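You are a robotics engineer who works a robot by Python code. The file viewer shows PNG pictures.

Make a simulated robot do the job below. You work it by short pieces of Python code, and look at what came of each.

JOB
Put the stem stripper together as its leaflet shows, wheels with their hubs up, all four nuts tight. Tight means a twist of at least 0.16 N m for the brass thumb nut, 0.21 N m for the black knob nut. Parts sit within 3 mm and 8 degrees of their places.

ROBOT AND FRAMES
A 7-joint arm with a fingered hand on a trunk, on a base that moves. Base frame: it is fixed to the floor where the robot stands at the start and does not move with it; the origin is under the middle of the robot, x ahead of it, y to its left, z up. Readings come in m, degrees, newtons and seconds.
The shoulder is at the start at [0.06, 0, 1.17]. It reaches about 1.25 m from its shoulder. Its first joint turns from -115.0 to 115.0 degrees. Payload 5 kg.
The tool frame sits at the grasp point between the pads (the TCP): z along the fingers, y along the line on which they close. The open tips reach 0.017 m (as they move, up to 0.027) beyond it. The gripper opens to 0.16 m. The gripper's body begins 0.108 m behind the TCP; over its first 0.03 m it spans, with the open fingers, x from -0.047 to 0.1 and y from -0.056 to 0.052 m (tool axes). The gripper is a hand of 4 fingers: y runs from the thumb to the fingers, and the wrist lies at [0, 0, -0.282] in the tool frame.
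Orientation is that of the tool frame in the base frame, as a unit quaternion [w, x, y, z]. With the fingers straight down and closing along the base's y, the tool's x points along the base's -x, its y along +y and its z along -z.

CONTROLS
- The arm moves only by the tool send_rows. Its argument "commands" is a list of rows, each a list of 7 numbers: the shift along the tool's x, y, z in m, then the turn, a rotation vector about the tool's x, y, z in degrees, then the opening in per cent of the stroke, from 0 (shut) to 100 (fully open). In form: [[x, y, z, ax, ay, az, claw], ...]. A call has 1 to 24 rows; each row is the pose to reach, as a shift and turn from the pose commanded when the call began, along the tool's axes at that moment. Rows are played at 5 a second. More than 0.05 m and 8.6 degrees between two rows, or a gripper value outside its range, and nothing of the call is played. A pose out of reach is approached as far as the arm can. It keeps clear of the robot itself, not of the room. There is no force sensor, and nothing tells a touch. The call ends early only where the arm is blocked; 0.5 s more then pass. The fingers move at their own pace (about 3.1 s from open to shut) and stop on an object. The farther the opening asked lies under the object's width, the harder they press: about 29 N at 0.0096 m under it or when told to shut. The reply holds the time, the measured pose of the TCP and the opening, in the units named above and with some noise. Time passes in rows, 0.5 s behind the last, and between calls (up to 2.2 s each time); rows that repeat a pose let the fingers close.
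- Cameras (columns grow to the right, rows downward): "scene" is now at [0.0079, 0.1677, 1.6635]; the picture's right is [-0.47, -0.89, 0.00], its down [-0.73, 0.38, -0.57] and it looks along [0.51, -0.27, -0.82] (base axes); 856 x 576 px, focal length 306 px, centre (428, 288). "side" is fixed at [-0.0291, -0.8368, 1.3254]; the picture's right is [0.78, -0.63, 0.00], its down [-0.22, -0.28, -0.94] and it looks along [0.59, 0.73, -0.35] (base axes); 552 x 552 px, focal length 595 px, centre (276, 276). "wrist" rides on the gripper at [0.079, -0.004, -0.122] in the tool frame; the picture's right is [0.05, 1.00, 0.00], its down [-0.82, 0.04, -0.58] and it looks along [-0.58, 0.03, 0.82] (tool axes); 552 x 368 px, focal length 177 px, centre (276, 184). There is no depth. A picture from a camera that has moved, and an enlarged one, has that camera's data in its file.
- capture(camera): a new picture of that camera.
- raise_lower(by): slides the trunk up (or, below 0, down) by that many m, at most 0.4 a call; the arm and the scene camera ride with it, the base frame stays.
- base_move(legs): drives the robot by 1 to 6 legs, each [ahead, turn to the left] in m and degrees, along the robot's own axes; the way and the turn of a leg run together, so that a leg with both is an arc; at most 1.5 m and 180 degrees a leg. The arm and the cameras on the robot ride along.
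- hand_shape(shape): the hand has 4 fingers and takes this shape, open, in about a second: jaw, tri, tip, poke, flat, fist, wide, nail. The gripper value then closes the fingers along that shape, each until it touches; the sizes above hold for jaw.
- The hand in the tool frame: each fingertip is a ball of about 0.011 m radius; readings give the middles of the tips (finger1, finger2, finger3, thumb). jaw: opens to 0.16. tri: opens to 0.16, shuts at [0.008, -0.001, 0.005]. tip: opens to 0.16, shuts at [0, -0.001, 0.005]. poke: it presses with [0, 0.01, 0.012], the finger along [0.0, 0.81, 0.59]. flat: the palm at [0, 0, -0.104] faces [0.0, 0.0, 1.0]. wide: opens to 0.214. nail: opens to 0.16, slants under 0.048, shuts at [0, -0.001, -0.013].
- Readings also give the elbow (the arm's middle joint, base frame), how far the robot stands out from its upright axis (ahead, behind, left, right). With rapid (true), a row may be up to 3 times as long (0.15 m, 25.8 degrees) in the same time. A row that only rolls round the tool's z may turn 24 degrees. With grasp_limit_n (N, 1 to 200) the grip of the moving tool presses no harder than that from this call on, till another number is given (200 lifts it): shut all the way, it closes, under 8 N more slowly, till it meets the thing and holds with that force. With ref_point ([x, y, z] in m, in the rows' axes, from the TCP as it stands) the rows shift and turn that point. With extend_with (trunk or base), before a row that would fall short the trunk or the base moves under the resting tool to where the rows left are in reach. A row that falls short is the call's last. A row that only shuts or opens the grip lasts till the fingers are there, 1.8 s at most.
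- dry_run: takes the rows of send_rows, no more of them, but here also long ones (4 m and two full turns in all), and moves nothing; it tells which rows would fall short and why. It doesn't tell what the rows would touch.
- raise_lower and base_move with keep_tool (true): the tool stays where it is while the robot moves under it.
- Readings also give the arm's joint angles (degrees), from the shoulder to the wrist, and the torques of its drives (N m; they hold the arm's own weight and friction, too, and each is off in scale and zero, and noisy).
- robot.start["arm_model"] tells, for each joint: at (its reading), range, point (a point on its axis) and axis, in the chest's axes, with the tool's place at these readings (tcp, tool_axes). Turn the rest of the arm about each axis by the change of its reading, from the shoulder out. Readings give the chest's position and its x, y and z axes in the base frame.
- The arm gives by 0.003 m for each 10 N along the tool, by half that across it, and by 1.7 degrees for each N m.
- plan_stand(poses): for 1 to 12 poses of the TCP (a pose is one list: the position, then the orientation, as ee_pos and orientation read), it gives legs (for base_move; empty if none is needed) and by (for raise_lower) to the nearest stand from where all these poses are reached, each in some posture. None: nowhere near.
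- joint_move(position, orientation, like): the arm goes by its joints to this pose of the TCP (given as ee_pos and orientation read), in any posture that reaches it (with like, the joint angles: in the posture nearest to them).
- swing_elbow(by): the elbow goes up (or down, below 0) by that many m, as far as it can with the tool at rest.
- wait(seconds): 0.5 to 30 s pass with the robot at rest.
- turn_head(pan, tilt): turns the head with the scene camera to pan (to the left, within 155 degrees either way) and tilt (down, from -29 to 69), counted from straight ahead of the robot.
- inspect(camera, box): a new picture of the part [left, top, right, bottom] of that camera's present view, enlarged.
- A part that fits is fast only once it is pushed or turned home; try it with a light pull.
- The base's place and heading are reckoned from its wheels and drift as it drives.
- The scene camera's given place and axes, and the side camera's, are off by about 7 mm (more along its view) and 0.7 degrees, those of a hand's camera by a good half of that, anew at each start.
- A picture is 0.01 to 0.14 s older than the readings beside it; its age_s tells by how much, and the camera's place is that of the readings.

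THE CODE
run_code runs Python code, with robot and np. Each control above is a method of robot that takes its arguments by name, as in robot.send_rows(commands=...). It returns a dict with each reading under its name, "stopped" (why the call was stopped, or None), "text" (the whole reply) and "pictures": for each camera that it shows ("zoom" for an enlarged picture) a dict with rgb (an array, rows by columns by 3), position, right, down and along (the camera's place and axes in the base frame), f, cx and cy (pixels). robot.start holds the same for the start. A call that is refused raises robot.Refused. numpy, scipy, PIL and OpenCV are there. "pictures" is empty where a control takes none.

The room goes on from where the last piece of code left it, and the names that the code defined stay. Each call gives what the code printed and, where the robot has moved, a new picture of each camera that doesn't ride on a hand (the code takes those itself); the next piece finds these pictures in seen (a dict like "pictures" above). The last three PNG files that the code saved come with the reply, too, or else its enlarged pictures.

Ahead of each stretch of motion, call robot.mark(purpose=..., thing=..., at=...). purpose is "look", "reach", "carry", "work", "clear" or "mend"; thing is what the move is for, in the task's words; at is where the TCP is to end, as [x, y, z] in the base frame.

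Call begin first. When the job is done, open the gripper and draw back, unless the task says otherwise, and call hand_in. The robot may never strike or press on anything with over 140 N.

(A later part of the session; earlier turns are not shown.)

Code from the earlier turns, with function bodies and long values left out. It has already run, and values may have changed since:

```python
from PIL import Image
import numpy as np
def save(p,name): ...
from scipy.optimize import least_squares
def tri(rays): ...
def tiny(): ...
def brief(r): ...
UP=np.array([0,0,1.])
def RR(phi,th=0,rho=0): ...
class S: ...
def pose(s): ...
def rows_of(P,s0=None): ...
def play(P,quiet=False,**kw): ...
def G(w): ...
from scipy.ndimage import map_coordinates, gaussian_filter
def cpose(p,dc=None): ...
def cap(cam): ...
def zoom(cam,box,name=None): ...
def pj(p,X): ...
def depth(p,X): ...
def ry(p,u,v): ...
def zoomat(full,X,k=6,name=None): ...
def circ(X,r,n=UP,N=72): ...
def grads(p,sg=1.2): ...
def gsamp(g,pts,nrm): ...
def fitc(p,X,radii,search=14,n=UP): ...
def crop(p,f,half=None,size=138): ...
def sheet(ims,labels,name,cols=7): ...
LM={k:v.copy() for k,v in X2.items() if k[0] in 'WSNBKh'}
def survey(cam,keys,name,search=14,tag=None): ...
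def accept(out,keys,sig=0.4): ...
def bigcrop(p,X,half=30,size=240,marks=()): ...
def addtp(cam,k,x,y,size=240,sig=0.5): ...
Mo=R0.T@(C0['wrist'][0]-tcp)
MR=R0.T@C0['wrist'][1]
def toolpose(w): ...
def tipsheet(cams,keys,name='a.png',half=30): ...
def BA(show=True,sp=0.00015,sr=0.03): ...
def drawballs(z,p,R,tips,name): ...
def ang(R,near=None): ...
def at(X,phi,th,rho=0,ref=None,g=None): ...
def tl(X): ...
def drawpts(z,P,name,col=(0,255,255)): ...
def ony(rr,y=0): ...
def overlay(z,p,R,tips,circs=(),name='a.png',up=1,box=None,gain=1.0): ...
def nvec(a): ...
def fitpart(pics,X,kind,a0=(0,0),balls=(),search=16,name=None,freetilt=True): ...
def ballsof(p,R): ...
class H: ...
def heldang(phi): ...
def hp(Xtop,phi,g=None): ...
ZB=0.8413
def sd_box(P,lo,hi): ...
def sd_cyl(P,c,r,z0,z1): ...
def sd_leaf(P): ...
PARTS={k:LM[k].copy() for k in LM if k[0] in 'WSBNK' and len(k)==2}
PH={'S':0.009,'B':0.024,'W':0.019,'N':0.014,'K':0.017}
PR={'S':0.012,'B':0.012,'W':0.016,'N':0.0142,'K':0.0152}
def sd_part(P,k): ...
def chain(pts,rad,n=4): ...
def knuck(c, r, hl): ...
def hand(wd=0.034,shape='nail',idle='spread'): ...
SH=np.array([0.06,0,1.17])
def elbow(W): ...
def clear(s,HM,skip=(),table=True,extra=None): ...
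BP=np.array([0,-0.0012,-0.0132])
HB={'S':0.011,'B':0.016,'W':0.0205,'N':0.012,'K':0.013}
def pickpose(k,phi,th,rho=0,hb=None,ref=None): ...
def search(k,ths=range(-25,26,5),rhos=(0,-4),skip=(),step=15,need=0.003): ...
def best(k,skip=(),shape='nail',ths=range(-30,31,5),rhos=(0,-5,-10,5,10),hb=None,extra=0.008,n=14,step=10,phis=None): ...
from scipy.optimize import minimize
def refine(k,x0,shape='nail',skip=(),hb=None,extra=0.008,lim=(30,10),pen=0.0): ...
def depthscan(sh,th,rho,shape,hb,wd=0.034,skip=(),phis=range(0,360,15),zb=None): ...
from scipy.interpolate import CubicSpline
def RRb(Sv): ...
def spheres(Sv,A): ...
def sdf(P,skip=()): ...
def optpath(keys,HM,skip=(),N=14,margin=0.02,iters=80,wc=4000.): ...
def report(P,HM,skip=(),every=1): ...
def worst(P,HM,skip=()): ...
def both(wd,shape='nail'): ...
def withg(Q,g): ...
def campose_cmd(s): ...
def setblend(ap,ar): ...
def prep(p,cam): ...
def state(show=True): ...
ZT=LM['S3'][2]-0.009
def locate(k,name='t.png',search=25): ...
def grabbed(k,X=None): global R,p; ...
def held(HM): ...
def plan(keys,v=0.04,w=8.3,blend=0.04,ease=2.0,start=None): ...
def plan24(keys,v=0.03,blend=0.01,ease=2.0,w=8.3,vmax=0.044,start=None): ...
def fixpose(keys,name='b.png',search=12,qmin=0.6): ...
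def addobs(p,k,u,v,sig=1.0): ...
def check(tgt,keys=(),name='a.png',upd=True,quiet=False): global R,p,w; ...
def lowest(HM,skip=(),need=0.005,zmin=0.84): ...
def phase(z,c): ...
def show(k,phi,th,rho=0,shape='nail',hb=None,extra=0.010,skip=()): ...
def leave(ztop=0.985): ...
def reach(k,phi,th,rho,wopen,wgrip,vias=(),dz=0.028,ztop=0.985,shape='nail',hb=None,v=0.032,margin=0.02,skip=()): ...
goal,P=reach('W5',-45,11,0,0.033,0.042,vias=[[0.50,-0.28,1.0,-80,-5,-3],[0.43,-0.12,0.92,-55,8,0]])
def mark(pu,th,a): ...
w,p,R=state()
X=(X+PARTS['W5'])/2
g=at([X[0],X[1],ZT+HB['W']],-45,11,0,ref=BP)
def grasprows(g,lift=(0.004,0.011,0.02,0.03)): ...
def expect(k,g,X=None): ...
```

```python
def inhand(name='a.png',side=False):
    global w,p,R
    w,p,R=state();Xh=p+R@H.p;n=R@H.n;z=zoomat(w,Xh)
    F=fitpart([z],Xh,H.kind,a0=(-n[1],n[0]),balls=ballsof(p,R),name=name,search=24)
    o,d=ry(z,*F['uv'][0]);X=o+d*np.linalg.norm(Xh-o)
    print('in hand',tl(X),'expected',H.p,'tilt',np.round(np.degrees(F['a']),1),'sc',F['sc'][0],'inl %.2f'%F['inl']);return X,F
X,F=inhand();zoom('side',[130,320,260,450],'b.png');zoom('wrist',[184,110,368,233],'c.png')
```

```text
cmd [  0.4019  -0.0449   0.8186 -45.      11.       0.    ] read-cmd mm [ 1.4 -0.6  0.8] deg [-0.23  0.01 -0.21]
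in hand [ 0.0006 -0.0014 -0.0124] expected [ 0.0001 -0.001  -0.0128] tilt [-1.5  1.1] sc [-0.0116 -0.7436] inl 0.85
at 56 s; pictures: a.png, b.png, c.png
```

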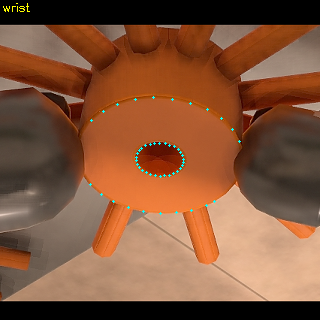

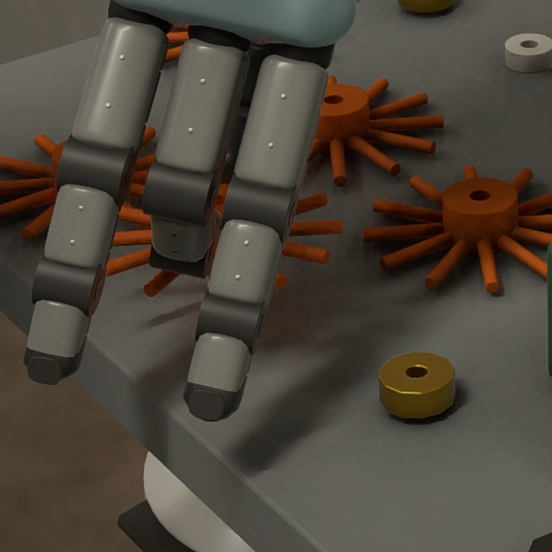

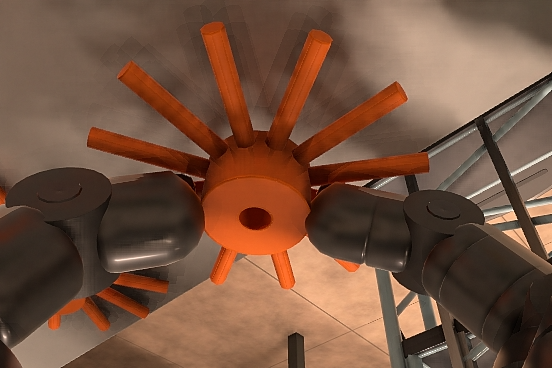

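```python
H.p=(H.p+tl(X))/2;S.ep=np.zeros(3);S.eR=np.eye(3)
def carry(sh,phi,vias,gap=0.007,wd=None,v=0.034,margin=0.022,up=0.02,lift=0.015):
    HM=held(both(wd or 2*PR[H.kind]-0.005));goal=hp(LM[sh]+[0,0,PH[H.kind]+gap],phi)[:6];pre=goal+[0,0,up,0,0,0]
    Q=optpath([S.s+[0,0,lift,0,0,0]]+list(vias)+[pre],HM,margin=margin,wc=40000,N=14,iters=150)
    P=plan24(withg(np.vstack([Q,goal]),0),v=v,blend=0.01,ease=2.5);worst(P[:-3],HM)
    print('min reach',min(round(float(np.linalg.norm(s[:3]-0.282*RR(*s[3:6])[:,2]-SH)),3) for s in P),len(P))
    if len(P)<=24: print(robot.dry_run(commands=rows_of(P))['text'].split('\n')[0])
    return goal,P
goal,P=carry('shL',-75,[[0.43,-0.10,0.95,-55,11,0],[0.49,-0.22,1.04,-68,11,0]])
report(P,held(both(0.027)),every=2);tiny()
```

```text
rows 11 worst [('poL', 20, 'thumb', 7.3), ('shL', 22, 'part', 9.3), ('table', 28, 'f1', 0.0), ('W3', 36, 'part', 0.0), ('shR', 36, 'part', 10.0)]
min reach 0.395 14
every row is in reach
[ 0.402 -0.045  0.825] [-45.  11.   0.   0.] [(28, 'table', 'f1'), (36, 'W3', 'part')]
[ 0.409 -0.077  0.861] [-49.  11.   1.   0.] [(45, 'poL', 'cam'), (62, 'N2', 'part')]
[ 0.421 -0.127  0.903] [-54.  10.   3.   0.] [(54, 'poL', 'cam'), (61, 'base', 'part')]
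[ 0.435 -0.176  0.944] [-60.  10.   4.   0.] [(39, 'poL', 'thumb'), (84, 'shL', 'part')]
[ 0.463 -0.223  0.98 ] [-66.  10.   4.   0.] [(23, 'poL', 'thumb'), (38, 'shL', 'part')]
[ 0.513 -0.259  1.002] [-72.  11.   2.   0.] [(23, 'poL', 'part'), (27, 'shL', 'part')]
[ 0.549 -0.255  0.993] [-75.  11.   0.   0.] [(8, 'poL', 'part'), (12, 'shL', 'part')]
at 56 s; pictures: scene, side, t.png
```

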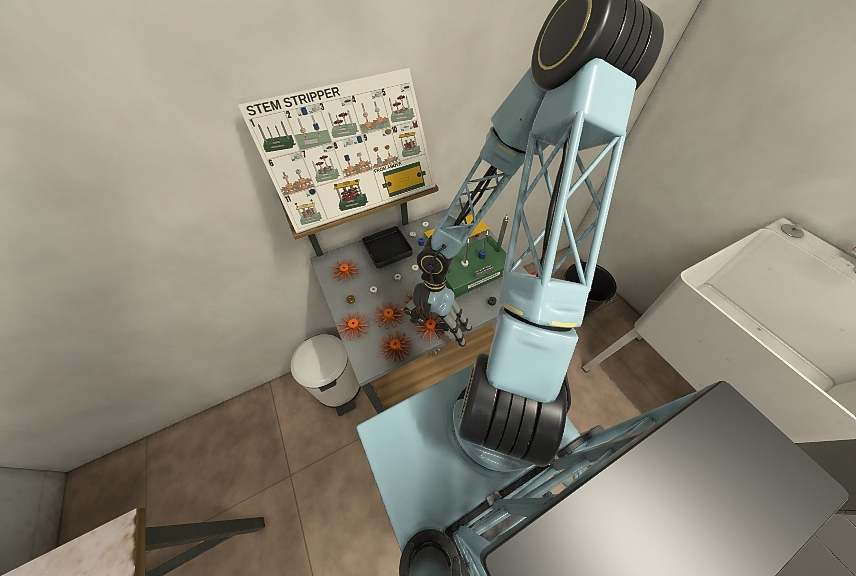

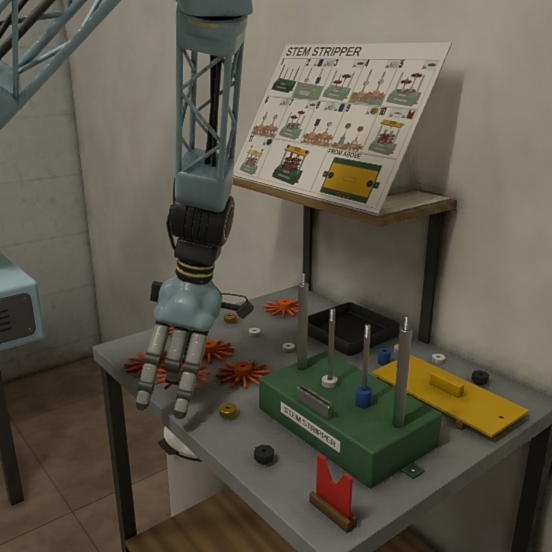

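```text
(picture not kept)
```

```python
def soften(P,last=(0.0025,0.0007)):
    e=P[-1];K=P[:-1]
    while np.linalg.norm((K[-1]-e)[:3])<0.0055: K=K[:-1]
    return np.vstack([K]+[e+[0,0,z,0,0,0,0] for z in last]+[e])
goal,P=carry('shL',-102.7,[[0.43,-0.10,0.95,-60,11,0],[0.49,-0.22,1.04,-88,11,0]],gap=0.005)
P=soften(P);print(P[-6:,:3]);mark('carry','wheel',[0.551,-0.255,0.88]);r=play(P)
```

```text
rows 11 worst [('poL', 21, 'thumb', 6.7), ('shL', 22, 'part', 9.0), ('table', 28, 'f1', 0.0), ('W3', 36, 'part', 0.0), ('shR', 36, 'part', 10.0)]
min reach 0.395 14
every row is in reach
[[ 0.5134 -0.2577  1.0036]
 [ 0.5432 -0.2576  1.0052]
 [ 0.5504 -0.2543  0.9905]
 [ 0.5504 -0.2543  0.9865]
 [ 0.5504 -0.2543  0.9847]
 [ 0.5504 -0.2543  0.984 ]]
t 59.8 stopped None pos [0.5503, -0.2547, 0.9836] q [0.073, -0.623, 0.776, 0.06] w 0.0227
 tips [[0.0295, 0.0955, 0.0029], [0.0001, 0.0205, -0.0116], [-0.0299, 0.0962, 0.0043], [0.0001, -0.0267, -0.0129]]
 j [80.0, 42.9, 62.3, 117.0, 143.7, -48.7, 14.2] tq [-1.77, -35.39, 13.7, -9.87, 0.51, -0.5, -0.41] chest 1.17 elbow [0.1591, -0.3439, 1.5219]
 err mm [-0.1488 -0.3991 -0.4176] deg [-0.1215  0.1542  0.2294]
at 60 s; pictures: scene, side
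```

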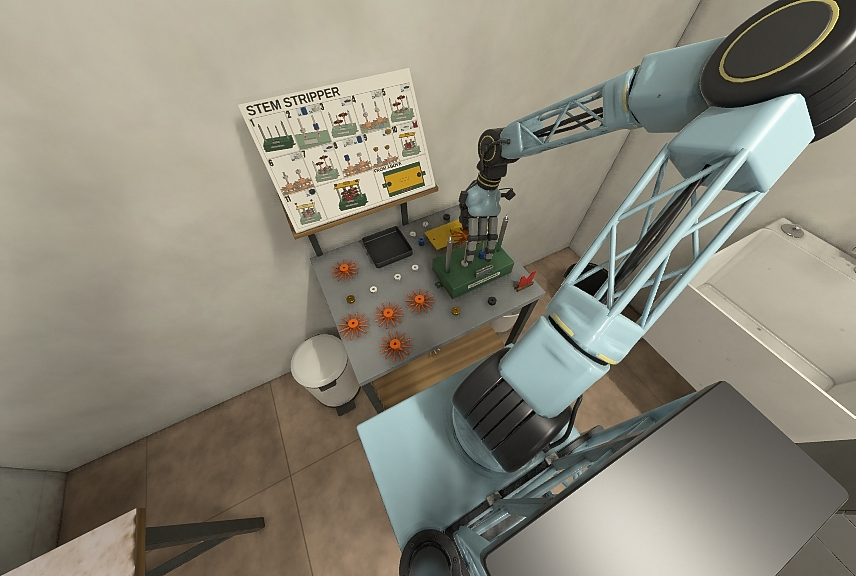

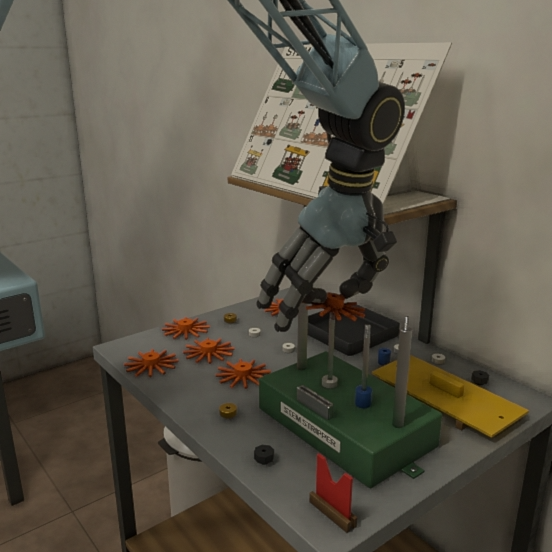

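```python
def fitwheel(pics,X,n,ph=None,name='b.png'):
    O=[]
    for z in pics:
        I=z['rgb'].astype(float);O.append(gaussian_filter(np.clip(((I[...,0]-I[...,2])/(I.sum(-1)+10)-0.15)/0.3,0,1),0.8))
    def geom(z,x):
        n=nvec(x[3:5]);a=np.cross([0,1,0],n);a/=np.linalg.norm(a);b=np.cross(n,a);t=x[5]+np.arange(12)*np.pi/6;D=np.outer(np.cos(t),a)+np.outer(np.sin(t),b)
        C=x[:3]-n*x[6]+D[:,None,:]*np.linspace(0.022,0.047,8)[None,:,None];o,_=cpose(z);s=np.cross(D[:,None,:],C-o);s/=np.linalg.norm(s,axis=-1,keepdims=True)
        return C.reshape(-1,3),s.reshape(-1,3)
    x=np.r_[X,-n[1],n[0],0,0.014]
    def samp(i,P): q=pj(pics[i],P);return map_coordinates(O[i],[q[...,1]-.5,q[...,0]-.5],order=1)
    ts=np.radians(np.arange(-15,15,0.5));x[5]=ts[np.argmax([samp(0,geom(pics[0],np.r_[x[:5],t,x[6]])[0]).mean() for t in ts])]
    u=np.linspace(-0.0065,0.0065,105)
    for it in range(4):
        M=[]
        for i,z in enumerate(pics):
            C,s=geom(z,x);V=samp(i,C[:,None]+s[:,None]*u[None,:,None]);ids=[];cs=[]
            for j,v in enumerate(V):
                m=v>0.5*v[42:63].max()
                if v[52]<0.6 or not m[52] or m[:52].all() or m[52:].all(): continue
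                l=np.where(~m[:52])[0][-1];r_=52+np.where(~m[52:])[0][0];wd=u[r_]-u[l]
                if 0.0047<wd<0.0064: ids.append(j);cs.append(C[j]+s[j]*(u[l]+u[r_])/2)
            M.append((np.array(ids,int),np.array(cs).reshape(-1,3)))
        def f(y):
            r=[(y[:3]-X)/0.0004,[(y[6]-0.014)/0.0004]]
            for i,z in enumerate(pics):
                C,s=geom(z,y);ids,cs=M[i];r.append(((cs-C[ids])*s[ids]).sum(1)/0.0002)
            return np.concatenate(r)
        s_=least_squares(f,x,x_scale=[1e-3]*3+[0.01]*3+[1e-3],loss='soft_l1');x=s_.x
    print('spokes',[len(m[0]) for m in M],'rms',np.round(s_.fun[4:].std()*0.2,2),'shift',np.round((x[:3]-X)*1000,2),'tilt',np.round(np.degrees(x[3:5]),2),'phase',np.round(np.degrees(x[5]),1),'h',x[6])
    return x[:3],nvec(x[3:5])
def checkw(tgt,keys=()):
    d,n=check(tgt,keys);X=p+R@H.p;z=zoomat(w,X,2.5);z['o0'],z['R0']=p+R@Mo,R@MR
    X,n=fitwheel([z,zoomat(cap('side'),X)],X,n);H.p=tl(X);H.n=R.T@n;d=X-n*0.019-tgt;print('wheel bottom - target',np.round(d*1000,2),'arm err',np.round(S.ep*1000,2));return d,n
d,n=checkw(LM['shL'],['poR','shR','poL','K1','K2','hR','N2','hL'])
```

```text
cmd [   0.5504   -0.2543    0.984  -102.7      11.       -0.    ] read-cmd mm [ 2.1 -0.6  1.2] deg [-0.04  0.1   0.07]
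pose fix mm [-0.23  1.12  0.57] deg [ 0.03 -0.02  0.08] res [ 0.5  0.2 -0.3  0.1  0.3  1.1  0.7  0.  -5.2 -1.5] ['poL', 'K1', 'K2', 'N2', 'hL']
top [ 0.5566 -0.2539  0.9944] miss [2.77 2.77] in tool [-0.0025 -0.0053 -0.0089] tilt [-1.1 10.1] sc [-0.0027  0.0348] inl 0.95
bottom - target mm [2.27 3.01 3.37]
spokes [18, 12] rms 0.7 shift [-0.49  9.39 -8.75] tilt [-1.75 -2.35] phase -2.9 h 0.015059001930305673
wheel bottom - target [ 5.89 12.19 -5.64] arm err [0.84 0.84 1.19]
at 60 s; pictures: a.png
```

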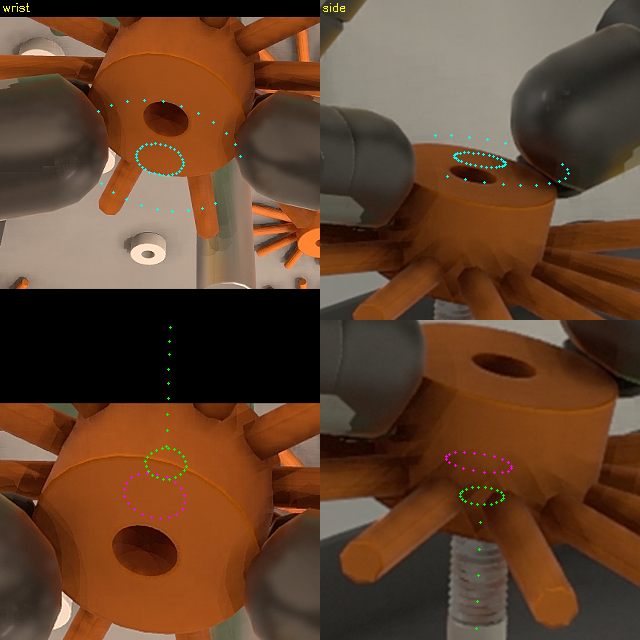

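```python
zd=zoom('side',[288,255,380,347],'a.png');zw=zoom('wrist',[184,90,368,213],'b.png');zs=zoom('scene',[400,190,543,286],'c.png')
```

```text
at 60 s; pictures: a.png, b.png, c.png
```

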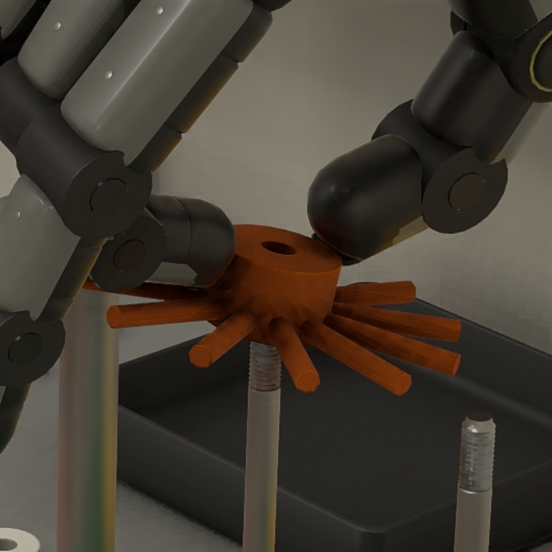

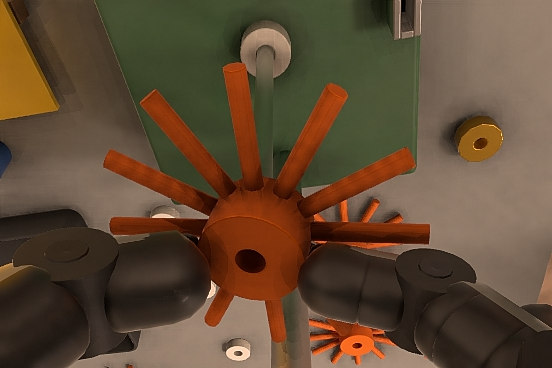

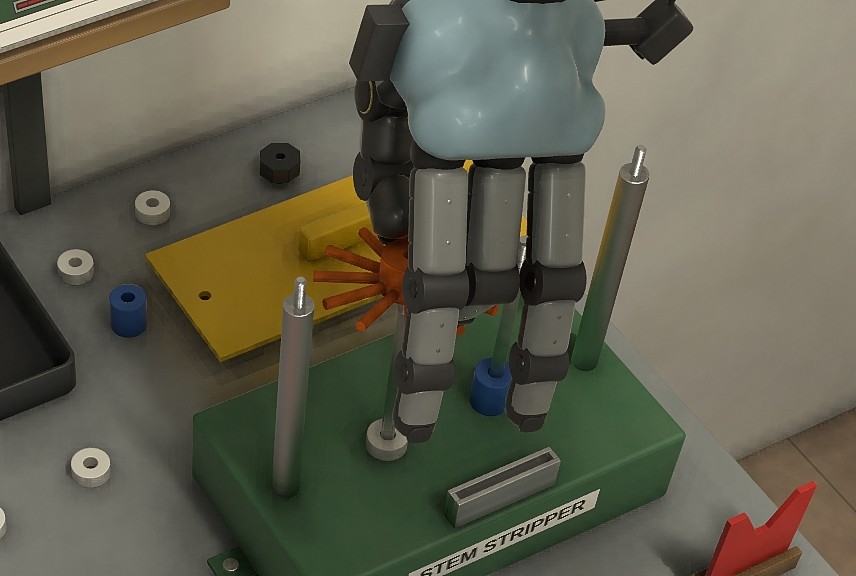

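```python
zw['o0'],zw['R0']=p+R@Mo,R@MR
def wheelpts(x):
    n=nvec(x[3:5]);a=np.cross([0,1,0],n);a/=np.linalg.norm(a);b=np.cross(n,a);t=x[5]+np.arange(12)*np.pi/6
    return x[:3]-n*0.014+0.0503*(np.outer(np.cos(t),a)+np.outer(np.sin(t),b))
def fittips(data,X,a=(0,0)):
    best_=None
    for ph in np.radians([-10,0,10]):
        def f(x):
            r=[];T=wheelpts(x)
            for z,hole,tips in data:
                s=1000*depth(z,X)/z['f']/0.3;r.append((pj(z,x[:3])-hole)*s*1.5);q=pj(z,T)
                for t in tips: r.append((q[np.linalg.norm(q-t,axis=1).argmin()]-t)*s)
            return np.concatenate(r)
        s=least_squares(f,np.r_[X,a,ph],x_scale=[1e-3]*3+[0.01]*3,loss='soft_l1')
        if best_ is None or s.cost<best_.cost: best_=s
    print('cost',best_.cost,'top',best_.x[:3],'tilt',np.degrees(best_.x[3:]),np.round(best_.fun*0.3,1));return best_.x
X0_,e=tri([ry(zd,278,248),ry(zw,250,260)]);print(X0_,e)
x=fittips([(zd,(278,248),[(114,317),(201,353),(307,380),(402,383),(456,364),(457,329),(413,291)]),(zw,(250,260),[(111,227),(107,157),(149,97),(234,67),(339,90),(411,157),(430,234),(212,323),(279,340)])],X0_,(0.05,0.15))
zw2=zoomat(w,X0_,2.5);zw2['o0'],zw2['R0']=p+R@Mo,R@MR
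X,n=fitwheel([zw2,zd],x[:3],nvec(x[3:5]));print(n,'bottom-tip',(X-n*0.019-LM['shL'])*1000,'in tool',tl(X),R.T@n)
H.p=tl(X);H.n=R.T@n;print(heldang(-102.7));tiny()
```

```text
[ 0.5533 -0.2582  0.9912] [np.float64(0.00031579379149477844), np.float64(0.00031579379149478614)]
cost 15.998388235277659 top [ 0.5532 -0.2581  0.991 ] tilt [  4.7582  10.3077 -32.5774] [ 0.2  0.6 -0.3 -0.5 -0.2  0.4  0.2  0.1  0.2  0.1  0.3  0.1  0.2  0.1 -1.  -0.5  0.4  0.3  0.5  0.  -0.2  0.5 -0.6 -0.2  0.  -0.1 -0.3  0.1  0.2
  0.2  0.2  0.5 -0.3 -0.1 -0.1 -0.2]
spokes [58, 25] rms 0.1 shift [-0.03 -0.   -0.32] tilt [ 4.25 10.39] phase -2.5 h 0.014320162480152998
[ 0.1801 -0.0736  0.9809] bottom-tip [-1.2272  0.509  -0.2669] in tool [ 0.003  -0.0029 -0.0062] [-0.1547 -0.1905 -0.9694]
[ 8.8979 11.1178]
at 60 s; pictures: t.png
```

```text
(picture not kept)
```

```python
mark('mend','wheel',[0.551,-0.255,0.95])
Hb=H.p-H.n*0.019;th,rho=heldang(-102.7);S.ep*=0.6;S.eR=np.eye(3);T=LM['shL']
ks=[at(T+[-0.0005,0.0002,-0.0015],-102.7,11,1,ref=Hb,g=0),at(T+[0,0,-0.003],-102.7,10.3,4,ref=Hb,g=0),at(T+[0,0,-0.0045],-102.7,9.5,8,ref=Hb,g=0),at(T+[0,0,-0.007],-102.7,th,rho-0.5,ref=Hb,g=0)]
ks+=[at(T+[0,0,-z],-102.7,th,rho,ref=Hb,g=0) for z in(0.011,0.017,0.024,0.029)]
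worst(ks,both(0.027));print(np.array(ks)-np.r_[S.s,0])
r=play(ks)
```

```text
rows 8 worst [('shL', 5, 'thumb', 7.0), ('poL', 46, 'f2', 4.0), ('shR', 54, 'thumb', 7.0), ('slot', 64, 'f1', 7.0), ('shelf', 70, 'thumb', 0.0)]
[[ 0.0008  0.0001 -0.0007  0.     -0.      1.      0.    ]
 [ 0.0008  0.0002 -0.0023  0.     -0.7     4.      0.    ]
 [-0.      0.0005 -0.0039  0.     -1.5     8.      0.    ]
 [-0.0005  0.0008 -0.0065  0.     -2.1021 10.6178  0.    ]
 [-0.0007  0.0008 -0.0105  0.     -2.1021 11.1178  0.    ]
 [-0.0007  0.0008 -0.0165  0.     -2.1021 11.1178  0.    ]
 [-0.0007  0.0008 -0.0235  0.     -2.1021 11.1178  0.    ]
 [-0.0007  0.0008 -0.0285  0.     -2.1021 11.1178  0.    ]]
t 61.8 stopped None pos [0.5491, -0.2535, 0.9553] q [0.119, -0.615, 0.779, -0.025] w 0.0227
 tips [[0.0301, 0.1021, 0.0001], [0.0001, 0.0205, -0.0116], [-0.0303, 0.103, 0.0011], [0.0003, -0.0265, -0.0142]]
 j [80.6, 39.3, 58.2, 125.5, 135.6, -30.3, 20.4] tq [-1.28, -33.03, 12.16, -10.73, 0.14, 0.15, -0.44] chest 1.17 elbow [0.1505, -0.3246, 1.5406]
 err mm [-0.6965 -0.0236 -0.2413] deg [0.0659 0.2938 0.1713]
at 62 s; pictures: scene, side
```

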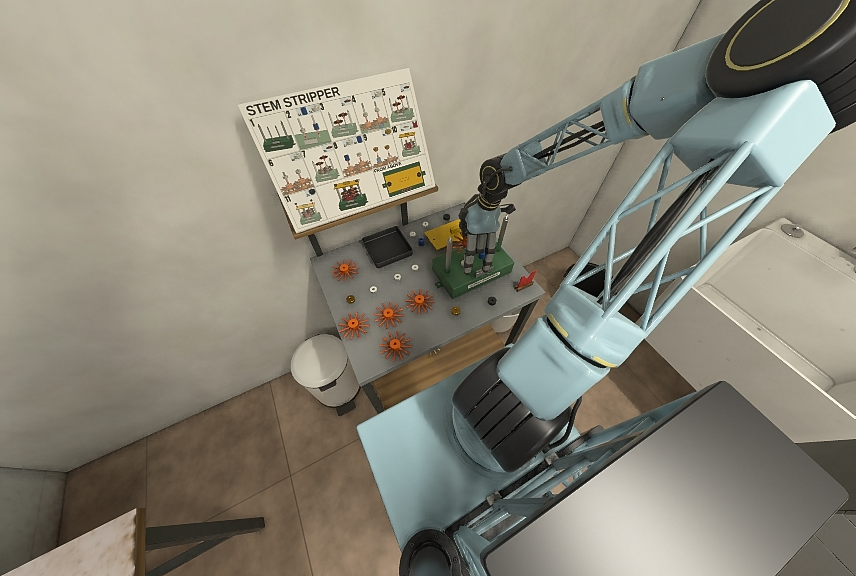

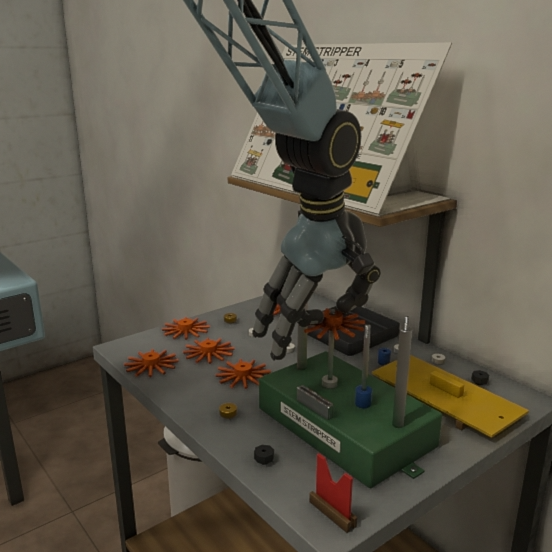

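```python
w,p,R=state();zd=zoom('side',[275,260,415,400],'a.png');zw=zoom('wrist',[184,90,368,213],'b.png')
print(lowest(both(0.04),skip=('S1','B1')))
```

```text
cmd [   0.5498   -0.2535    0.9555 -102.7       8.8979   11.1178] read-cmd mm [-0.1 -0.   1.3] deg [ 0.13  0.16 -0.04]
lowest 0.8735412612525522 [(np.float64(0.004823241922231873), 'shL', np.str_('thumb')), (np.float64(0.008435857687324645), 'slot', np.str_('f2'))]
0.8735412612525522
at 62 s; pictures: a.png, b.png
```

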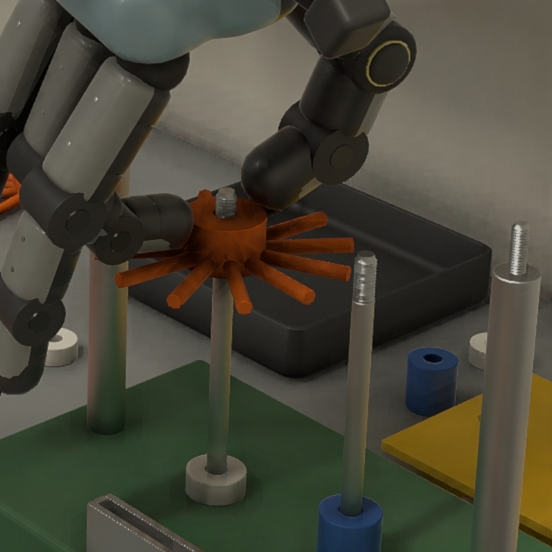

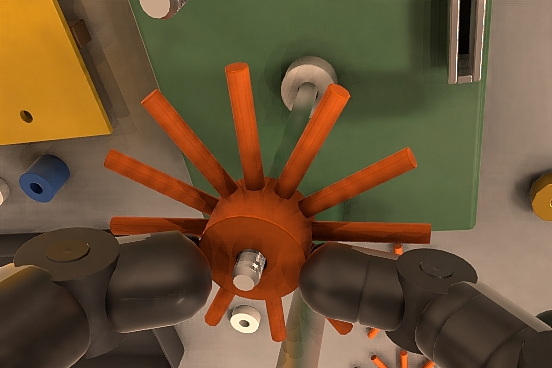

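```python
mark('carry','wheel',[0.55,-0.2535,0.878])
s1=np.r_[S.s,0];s1[2]=0.878;P=plan([s1],v=0.016,ease=2);o_=s1.copy();o_[6]=G(0.042)
r=play(np.vstack([P,o_]))
PARTS['W5']=np.r_[LM['shL'][:2],ZB+0.028]
S.ep=np.zeros(3);S.eR=np.eye(3);HB['W']=0.0175
show('W4',-135,-10,-2)
goal,P=reach('W4',-135,-10,-2,0.042,0.042,vias=[[0.49,-0.24,1.0,-105,5,5],[0.43,-0.08,0.94,-120,-5,-2]],dz=0.015)
print([round(float(np.linalg.norm(s[:3]-0.282*RR(*s[3:6])[:,2]-SH)),3) for s in P])
print(robot.dry_run(commands=rows_of(np.vstack([P,np.r_[goal,26]])))['text'][:300]);zoom('side',[290,320,382,412],'a.png')
```

```text
t 64.7 stopped None pos [0.5502, -0.2546, 0.8774] q [0.119, -0.615, 0.779, -0.025] w 0.0401
 tips [[0.0303, 0.1233, -0.0135], [0.0001, 0.0308, -0.0102], [-0.0296, 0.1242, -0.0139], [0.0001, -0.0336, -0.014]]
 j [72.1, 43.6, 46.6, 126.0, 126.7, -22.1, 26.9] tq [-2.02, -36.64, 11.79, -8.57, 0.17, 0.27, -0.38] chest 1.17 elbow [0.2007, -0.3375, 1.5129]
 err mm [ 0.4035 -1.1236 -0.6   ] deg [0.0659 0.2938 0.1713]
W4 -135 -10 -2 spread [(7.3, 'W2', 'thumb'), (12.3, 'table', 'f3'), (56.6, 'W3', 'thumb'), (87.8, 'W1', 'thumb')]
W4 -135 -10 -2 relaxed [(-6.2, 'table', 'f3'), (7.3, 'W2', 'thumb'), (56.6, 'W3', 'thumb'), (87.8, 'W1', 'thumb')]
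rows 19 worst [('W4', 9, 'thumb', 18.0), ('table', 9, 'f3', 18.0), ('shL', 12, 'thumb', 2.3), ('poL', 18, 'thumb', 6.7), ('W5', 19, 'f2', 0.0)]
[0.513, 0.513, 0.515, 0.518, 0.494, 0.459, 0.428, 0.401, 0.382, 0.37, 0.363, 0.36, 0.362, 0.367, 0.376, 0.388, 0.402, 0.411, 0.412]
every row is in reach
fingertips at the last pose, as now bent (base frame): [[0.302, 0.143, 0.809], [0.387, 0.098, 0.798], [0.343, 0.185, 0.799], [0.433, 0.052, 0.799]]
at 65 s; pictures: scene, side, a.png
```

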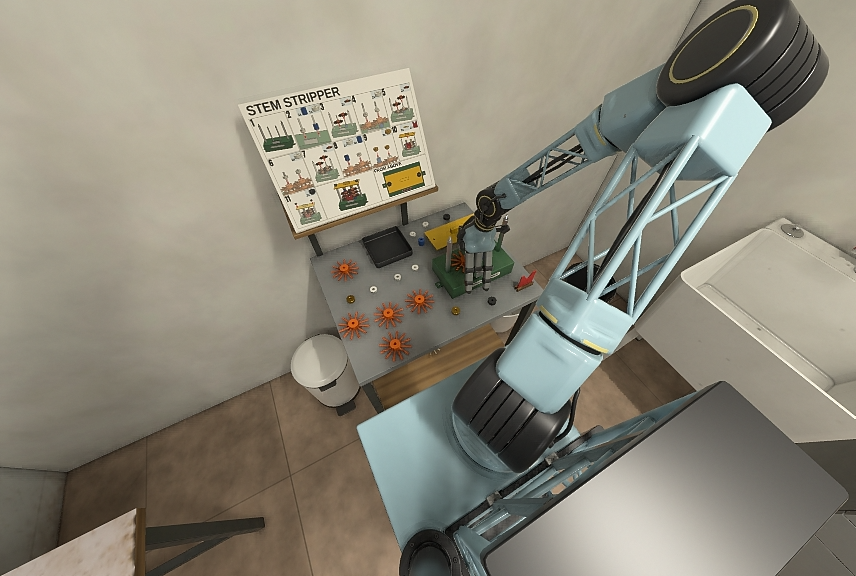

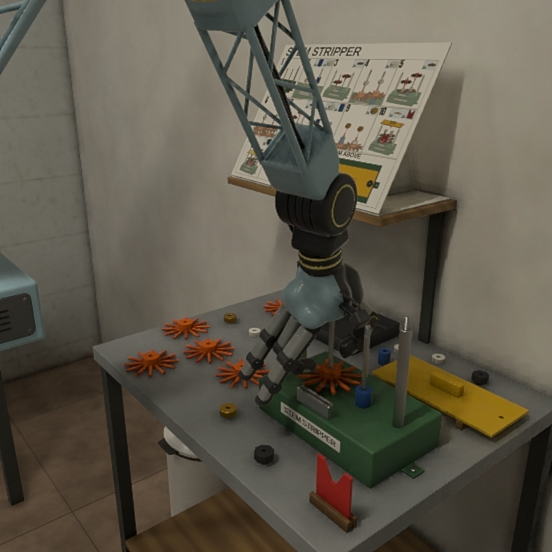

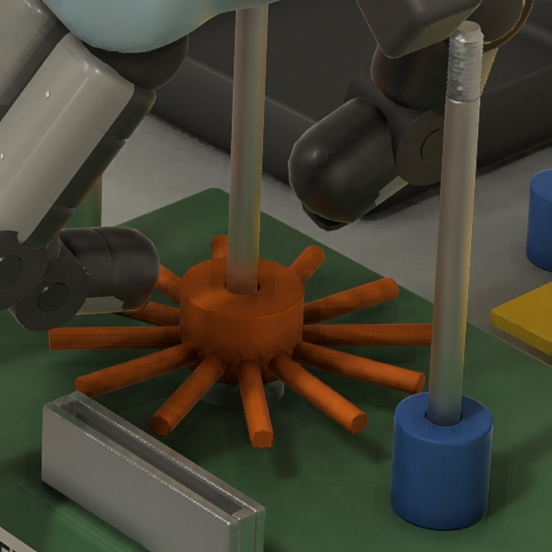

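```python
def optpath(keys,HM,skip=(),N=14,margin=0.02,iters=80,wc=40000.,dmin=0.395):
    keys=np.array(keys,float)[:,:6];U=np.array([1,1,1,0.003,0.004,0.004]);A,lab=HM
    cs=np.r_[0,np.cumsum(np.linalg.norm(np.diff(keys*U,axis=0),axis=1))];t=np.linspace(0,cs[-1],N);Q0=np.array([np.interp(t,cs,keys[:,j]) for j in range(6)]).T*U
    M=3*(N-1)+1;B=CubicSpline(np.arange(N),np.eye(N),bc_type='natural')(np.linspace(0,N-1,M))
    ex=np.r_[np.where(lab=='wrist',0.008,0),np.full(8,0.015)]
    Pe,rr=spheres(keys[[0,-1]],A);de=sdf(Pe,skip)-rr;s=np.linspace(0,1,M)[:,None]*cs[-1]
    mg=np.minimum(margin+ex,np.minimum(de[0]+0.25*s,de[1]+0.25*(cs[-1]-s)))
    def reachc(D): return 3*wc/M*np.maximum(dmin-np.linalg.norm(D[:,:3]-0.282*RRb(D)[:,:,2]-SH,axis=1),0)**2
    def f(x):
        Q=np.vstack([Q0[0],x.reshape(-1,6),Q0[-1]]);D=(B@Q)/U;P,_=spheres(D,A);v=np.maximum(mg-(sdf(P,skip)-rr),0);rc=reachc(D);c=wc*(v**2).sum()/M+rc.sum();g=np.zeros((M,6));m=v>0;Fv=np.zeros_like(P)
        if m.any():
            Pm=P[m];d0=sdf(Pm,skip);gr=np.stack([(sdf(Pm+1e-4*e,skip)-d0)/1e-4 for e in np.eye(3)],-1);Fv[m]=-2*wc/M*v[m][:,None]*gr
        for j in range(6):
            D2=D.copy();D2[:,j]+=1e-5/U[j];g[:,j]=((Fv*(spheres(D2,A)[0]-P)).sum((1,2))+reachc(D2)-rc)/1e-5
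        G_=B.T@g;d1=np.diff(Q,axis=0);d2=np.diff(Q,2,axis=0);k1=N;k2=N*3.
        c+=k1*(d1**2).sum()+k2*(d2**2).sum();G_[1:]+=2*k1*d1;G_[:-1]-=2*k1*d1;G_[2:]+=2*k2*d2;G_[1:-1]-=4*k2*d2;G_[:-2]+=2*k2*d2
        return c,G_[1:-1].ravel()
    s=minimize(f,Q0[1:-1].ravel(),jac=True,method='L-BFGS-B',options=dict(maxiter=iters))
    Q=np.vstack([Q0[0],s.x.reshape(-1,6),Q0[-1]]);return (B@Q)/U
def minreach(P): return min(round(float(np.linalg.norm(s[:3]-0.282*RR(*s[3:6])[:,2]-SH)),3) for s in P)
def dry(P,**kw):
    t=robot.dry_run(commands=rows_of(P[:24]),**kw)['text'].split('\n')[0];print(len(P),'rows; min reach',minreach(P),';',t);return t.startswith('every')
def land(P,goal,zs=(0.012,0.006,0.002,0.0)): return np.vstack([P]+[np.r_[goal[:6]+[0,0,z,0,0,0],P[-1,6]] for z in zs])
def reach(k,phi,th,rho,wopen,wgrip,vias=(),ztop=0.985,shape='nail',hb=None,v=0.036,margin=0.02,skip=(),top=True):
    goal=pickpose(k,phi,th,rho,hb,None if shape=='nail' else np.array([0,-0.0012,0.0052]));pre=goal+[0,0,0.022,0,0,0];t0_=leave(ztop) if top else S.s.copy();HM=both(wgrip,shape)
    Q=optpath([t0_]+list(vias)+[pre+[0,0,0.022,0,0,0]],HM,margin=margin,N=12,iters=120,skip=skip)
    K=withg(np.vstack([Q,pre]),G(wgrip));K[0,6]=G(wopen)
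    P=plan24(K if top else K[1:],v=v,start=np.r_[S.s,G(wopen)],blend=0.015,ease=1.6);worst(P,HM,skip);P=land(P,goal);return goal,P
goal,P=reach('W4',-135,-10,-2,0.042,0.042,vias=[[0.49,-0.24,1.0,-105,5,0],[0.45,-0.08,0.94,-120,-5,-5]])
if dry(P) and len(P)<=24: mark('reach','wheel',goal);r=play(P)
```

```text
rows 17 worst [('shL', 12, 'thumb', 0.0), ('W4', 14, 'thumb', 16.0), ('table', 16, 'f3', 16.0), ('poL', 19, 'thumb', 5.7), ('W5', 21, 'f2', 0.0)]
21 rows; min reach 0.395 ; every row is in reach
t 69.3 stopped None pos [0.408, 0.0738, 0.7871] q [-0.086, -0.38, 0.921, -0.019] w 0.0415
 tips [[0.0304, 0.1229, -0.0143], [-0.0007, 0.0322, -0.0114], [-0.0294, 0.1238, -0.0148], [0.0005, -0.0327, -0.0143]]
 j [20.0, 48.6, 37.6, 139.4, 104.6, -32.8, 130.3] tq [-2.76, -33.8, 9.01, -2.94, 0.17, 0.11, -0.43] chest 1.171 elbow [0.4433, -0.1112, 1.4736]
 err mm [ 0.5068 -0.7627  0.4758] deg [-0.1276 -0.1987  0.0359]
at 69 s; pictures: scene, side
```

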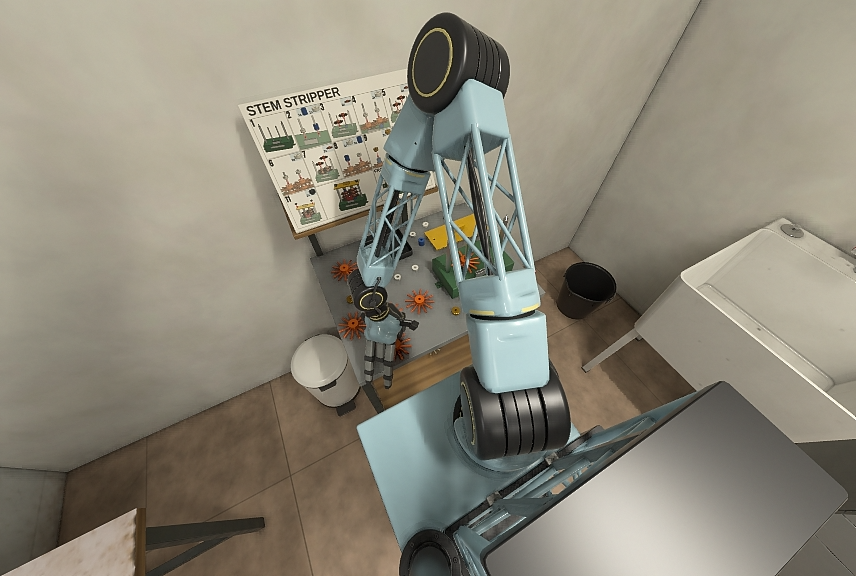

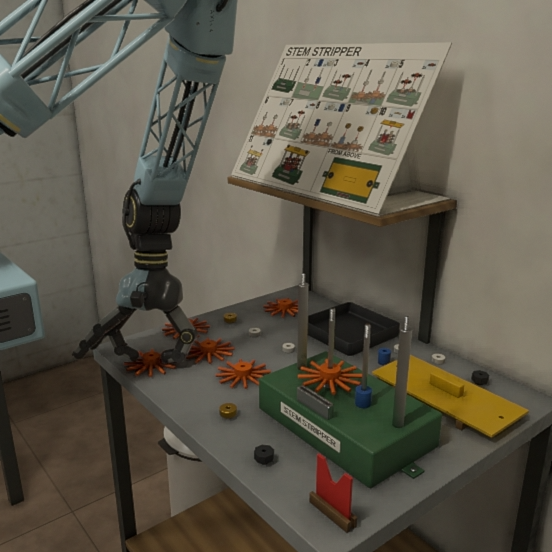

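```python
w,p,R=state();X=locate('W4');print(tl(X));zoom('wrist',[184,110,368,233],'a.png');zoom('side',[105,305,197,397],'b.png')
```

```text
cmd [   0.4075    0.0746    0.7866 -135.      -10.       -2.    ] read-cmd mm [0.  0.6 1. ] deg [-0.1  -0.17 -0.15]
W4 [0.4102 0.0747 0.8012] moved mm [-0.1 -0.3  0. ] q 0.74 scale [0.965  0.9897]
[ 0.0007 -0.0015 -0.0142]
at 69 s; pictures: t.png, a.png, b.png
```

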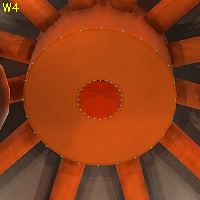

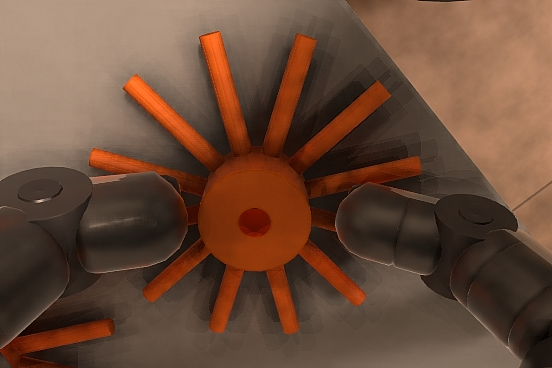

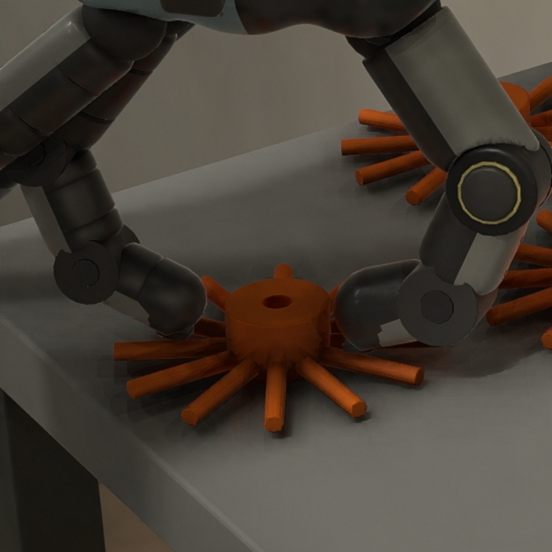

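```python
zd=zoom('side',[105,305,197,397]);overlay(zd,p,R,S.r['fingertips'],[(X,0.016,UP)],'a.png',3,(110,230,450,400),1.0)
T=np.array(S.r['fingertips']);print([(p+R@t)[2]-X[2] for t in T])
im=np.array(Image.open('a.png'));Image.fromarray((255*(im/255.)**0.6).astype('uint8')).save('a.png')
```

```text
[np.float64(0.00910997475275388), np.float64(-0.0019293810487941432), np.float64(-0.0007041218636016922), np.float64(-0.0008776757443478278)]
at 69 s; pictures: a.png
```

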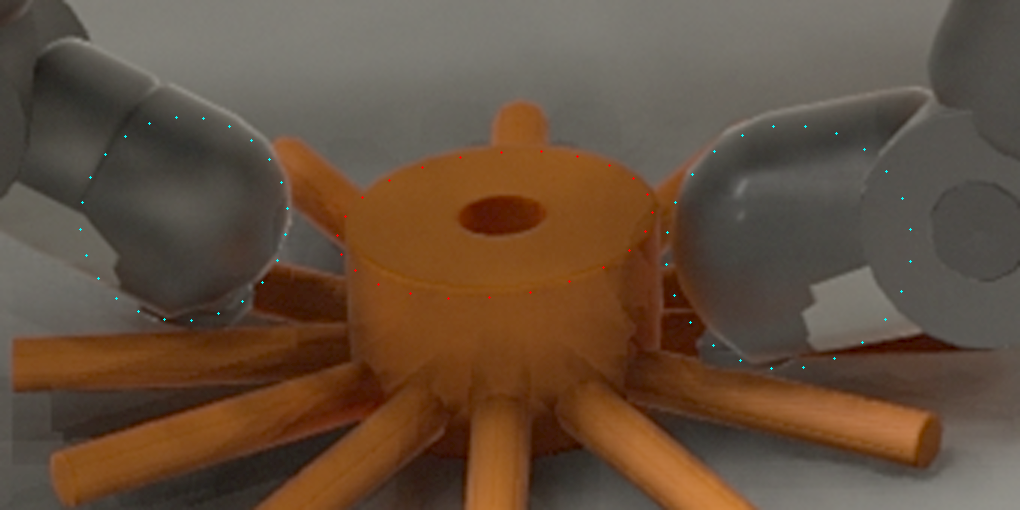

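```python
g=np.r_[S.s,S.g]+[0,0,-0.0012,0,0,0,0]
r=play(grasprows(g),grasp_limit_n=20);expect('W4',g,X)
```

```text
t 71.2 stopped None pos [0.4066, 0.0754, 0.8146] q [-0.087, -0.38, 0.921, -0.018] w 0.025
 tips [[0.03, 0.1083, -0.0044], [-0.0008, 0.0223, -0.0119], [-0.03, 0.1085, -0.0031], [-0.0004, -0.0281, -0.0139]]
 j [22.5, 45.5, 41.0, 140.2, 110.2, -34.2, 125.5] tq [-1.61, -34.06, 9.79, -4.15, 0.4, -0.48, -0.46] chest 1.1709 elbow [0.419, -0.1225, 1.4973]
 err mm [-0.8932  0.8373 -0.8242] deg [-0.0656 -0.0497  0.0239]
at 71 s; pictures: scene, side
```

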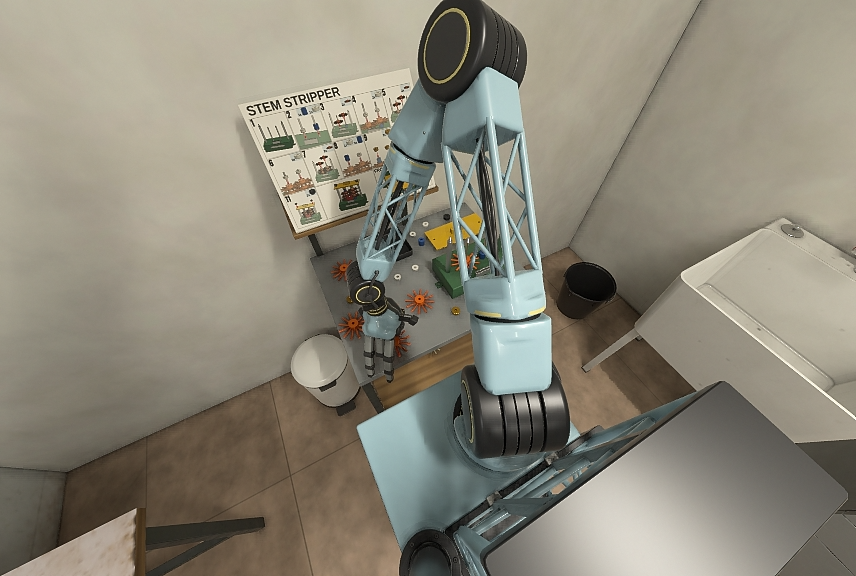

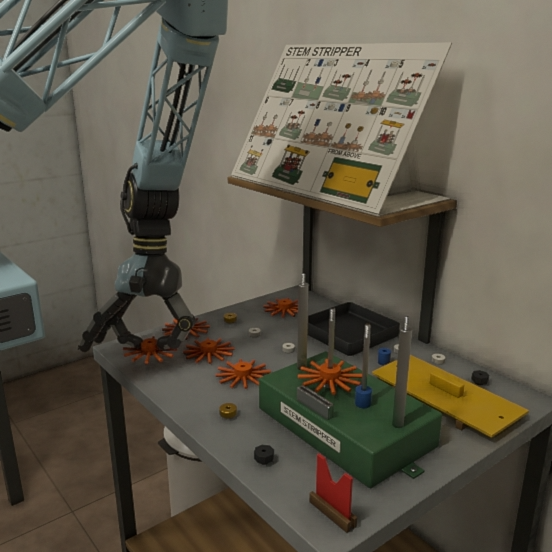

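```python
def wheelpose(name='a.png'):
    global w,p,R
    w,p,R=state();Xh=p+R@H.p;n=R@H.n;pics=[zoomat(w,Xh),zoomat(cap('side'),Xh)]
    F=fitpart(pics,Xh,'W',a0=(-n[1],n[0]),balls=ballsof(p,R),name=name,search=24);X,e=tri([ry(z,*u) for z,u in zip(pics,F['uv'])])
    X,n=fitwheel([zoomat(w,X,2.5),pics[1]],X,F['n']);print('in hand',tl(X),'was',H.p,'miss',e[0]);H.p=tl(X);H.n=R.T@n
wheelpose();zoom('side',[105,295,197,387],'b.png')
```

```text
cmd [   0.4075    0.0746    0.8154 -135.      -10.       -2.    ] read-cmd mm [-0.5  0.3  0.2] deg [ 0.06 -0.04 -0.12]
spokes [51, 42] rms 0.22 shift [-0.4  -0.04 -0.34] tilt [1.8  2.27] phase -4.7 h 0.01436041067374885
in hand [-0.0005 -0.0012 -0.0136] was [ 0.0008 -0.001  -0.0159] miss 0.00030755349850783095
at 71 s; pictures: a.png, b.png
```

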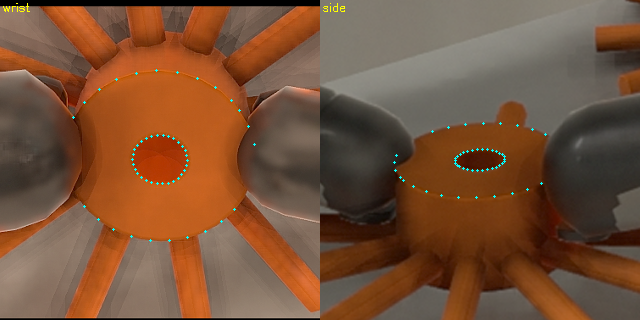

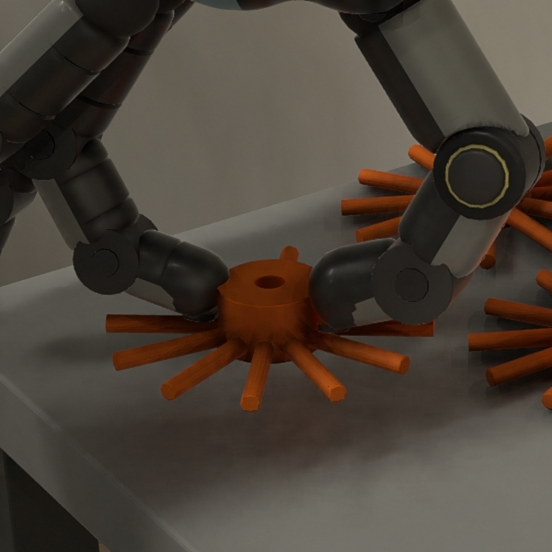

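```python
S.ep=np.zeros(3);S.eR=np.eye(3)
goal,P=carry('shR',-101,[[0.44,-0.05,0.93,-125,-10,-2],[0.48,-0.25,1.03,-108,-10,0]],gap=0.008,v=0.04)
P=soften(P);print(goal);mark('carry','wheel',[0.55,-0.33,0.88])
if dry(P) and len(P)<=24: r=play(P)
```

```text
rows 13 worst [('poL', 20, 'thumb', 8.3), ('shL', 22, 'part', 10.7), ('shR', 26, 'part', 12.0), ('table', 30, 'f3', 0.0), ('W2', 31, 'part', 0.0)]
min reach 0.395 16
every row is in reach
[   0.549    -0.3317    0.9859 -101.       -9.577     0.9099]
18 rows; min reach 0.395 ; every row is in reach
t 75.0 stopped None pos [0.5489, -0.3325, 0.9861] q [-0.06, -0.634, 0.769, -0.059] w 0.0243
 tips [[0.0304, 0.0938, 0.0049], [-0.0008, 0.0223, -0.0119], [-0.0297, 0.0949, 0.0049], [-0.0004, -0.0281, -0.0139]]
 j [74.9, 39.6, 57.9, 116.8, 123.0, -52.5, 27.6] tq [-2.38, -35.39, 12.53, -12.32, -0.24, -0.31, -0.39] chest 1.1708 elbow [0.1839, -0.315, 1.538]
 err mm [-0.1319 -0.7706  0.1573] deg [-0.0262  0.0636 -0.0738]
at 75 s; pictures: scene, side
```

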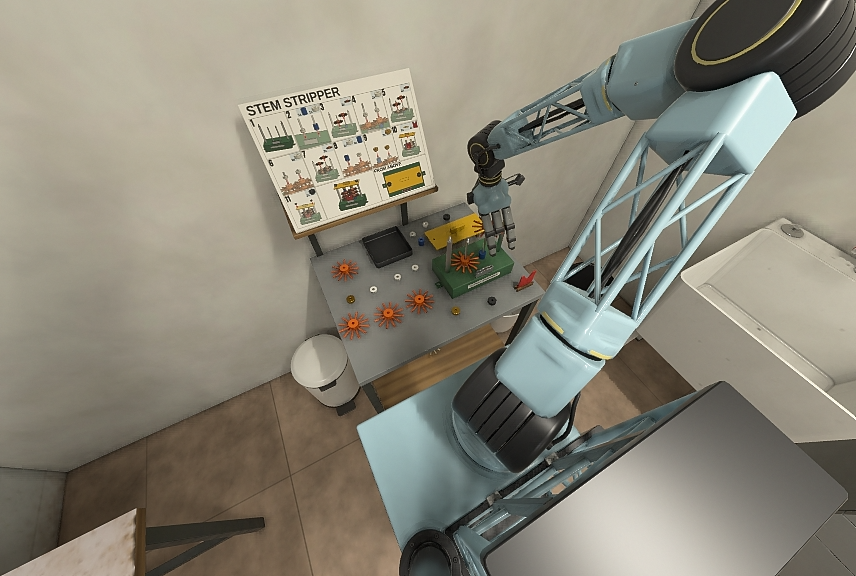

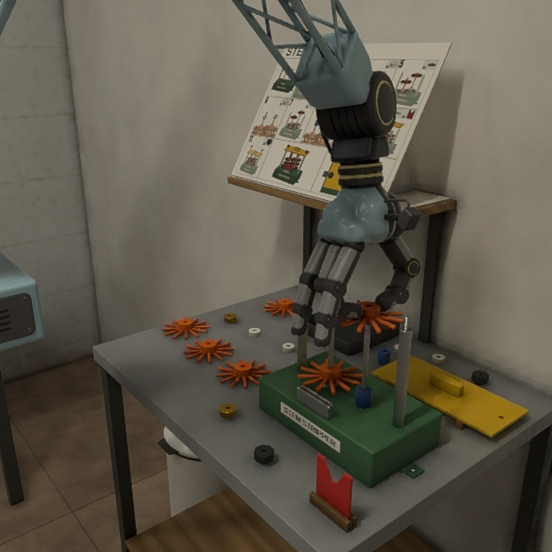

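```python
d,n=checkw(LM['shR'],['poR','shL','K1','K2','hR','N2'])
```

```text
cmd [   0.549    -0.3317    0.9859 -101.       -9.577     0.9099] read-cmd mm [ 0.1 -0.6  0.8] deg [ 0.1  -0.05 -0.11]
pose fix mm [-0.15  0.33  1.18] deg [ 0.01 -0.05 -0.03] res [ 0.3 -0.2  0.3  0.2 -0.7  0.9  0.5  0.8 -0.5 -2.4] ['poR', 'shL', 'K1', 'K2', 'hR']
top [ 0.5505 -0.3286  1.0008] miss [0. 0.] in tool [-0.0011 -0.0012 -0.0136] tilt [-0.2  0.3] sc [-0.0045  0.0003] inl 0.97
bottom - target mm [-0.1   0.55  9.51]
spokes [51, 37] rms 0.09 shift [-0.08 -0.07 -0.46] tilt [ 0.24 -0.11] phase -0.8 h 0.014460213042560016
wheel bottom - target [-0.04  0.61  9.05] arm err [-0.11  0.05  1.57]
at 75 s; pictures: a.png
```

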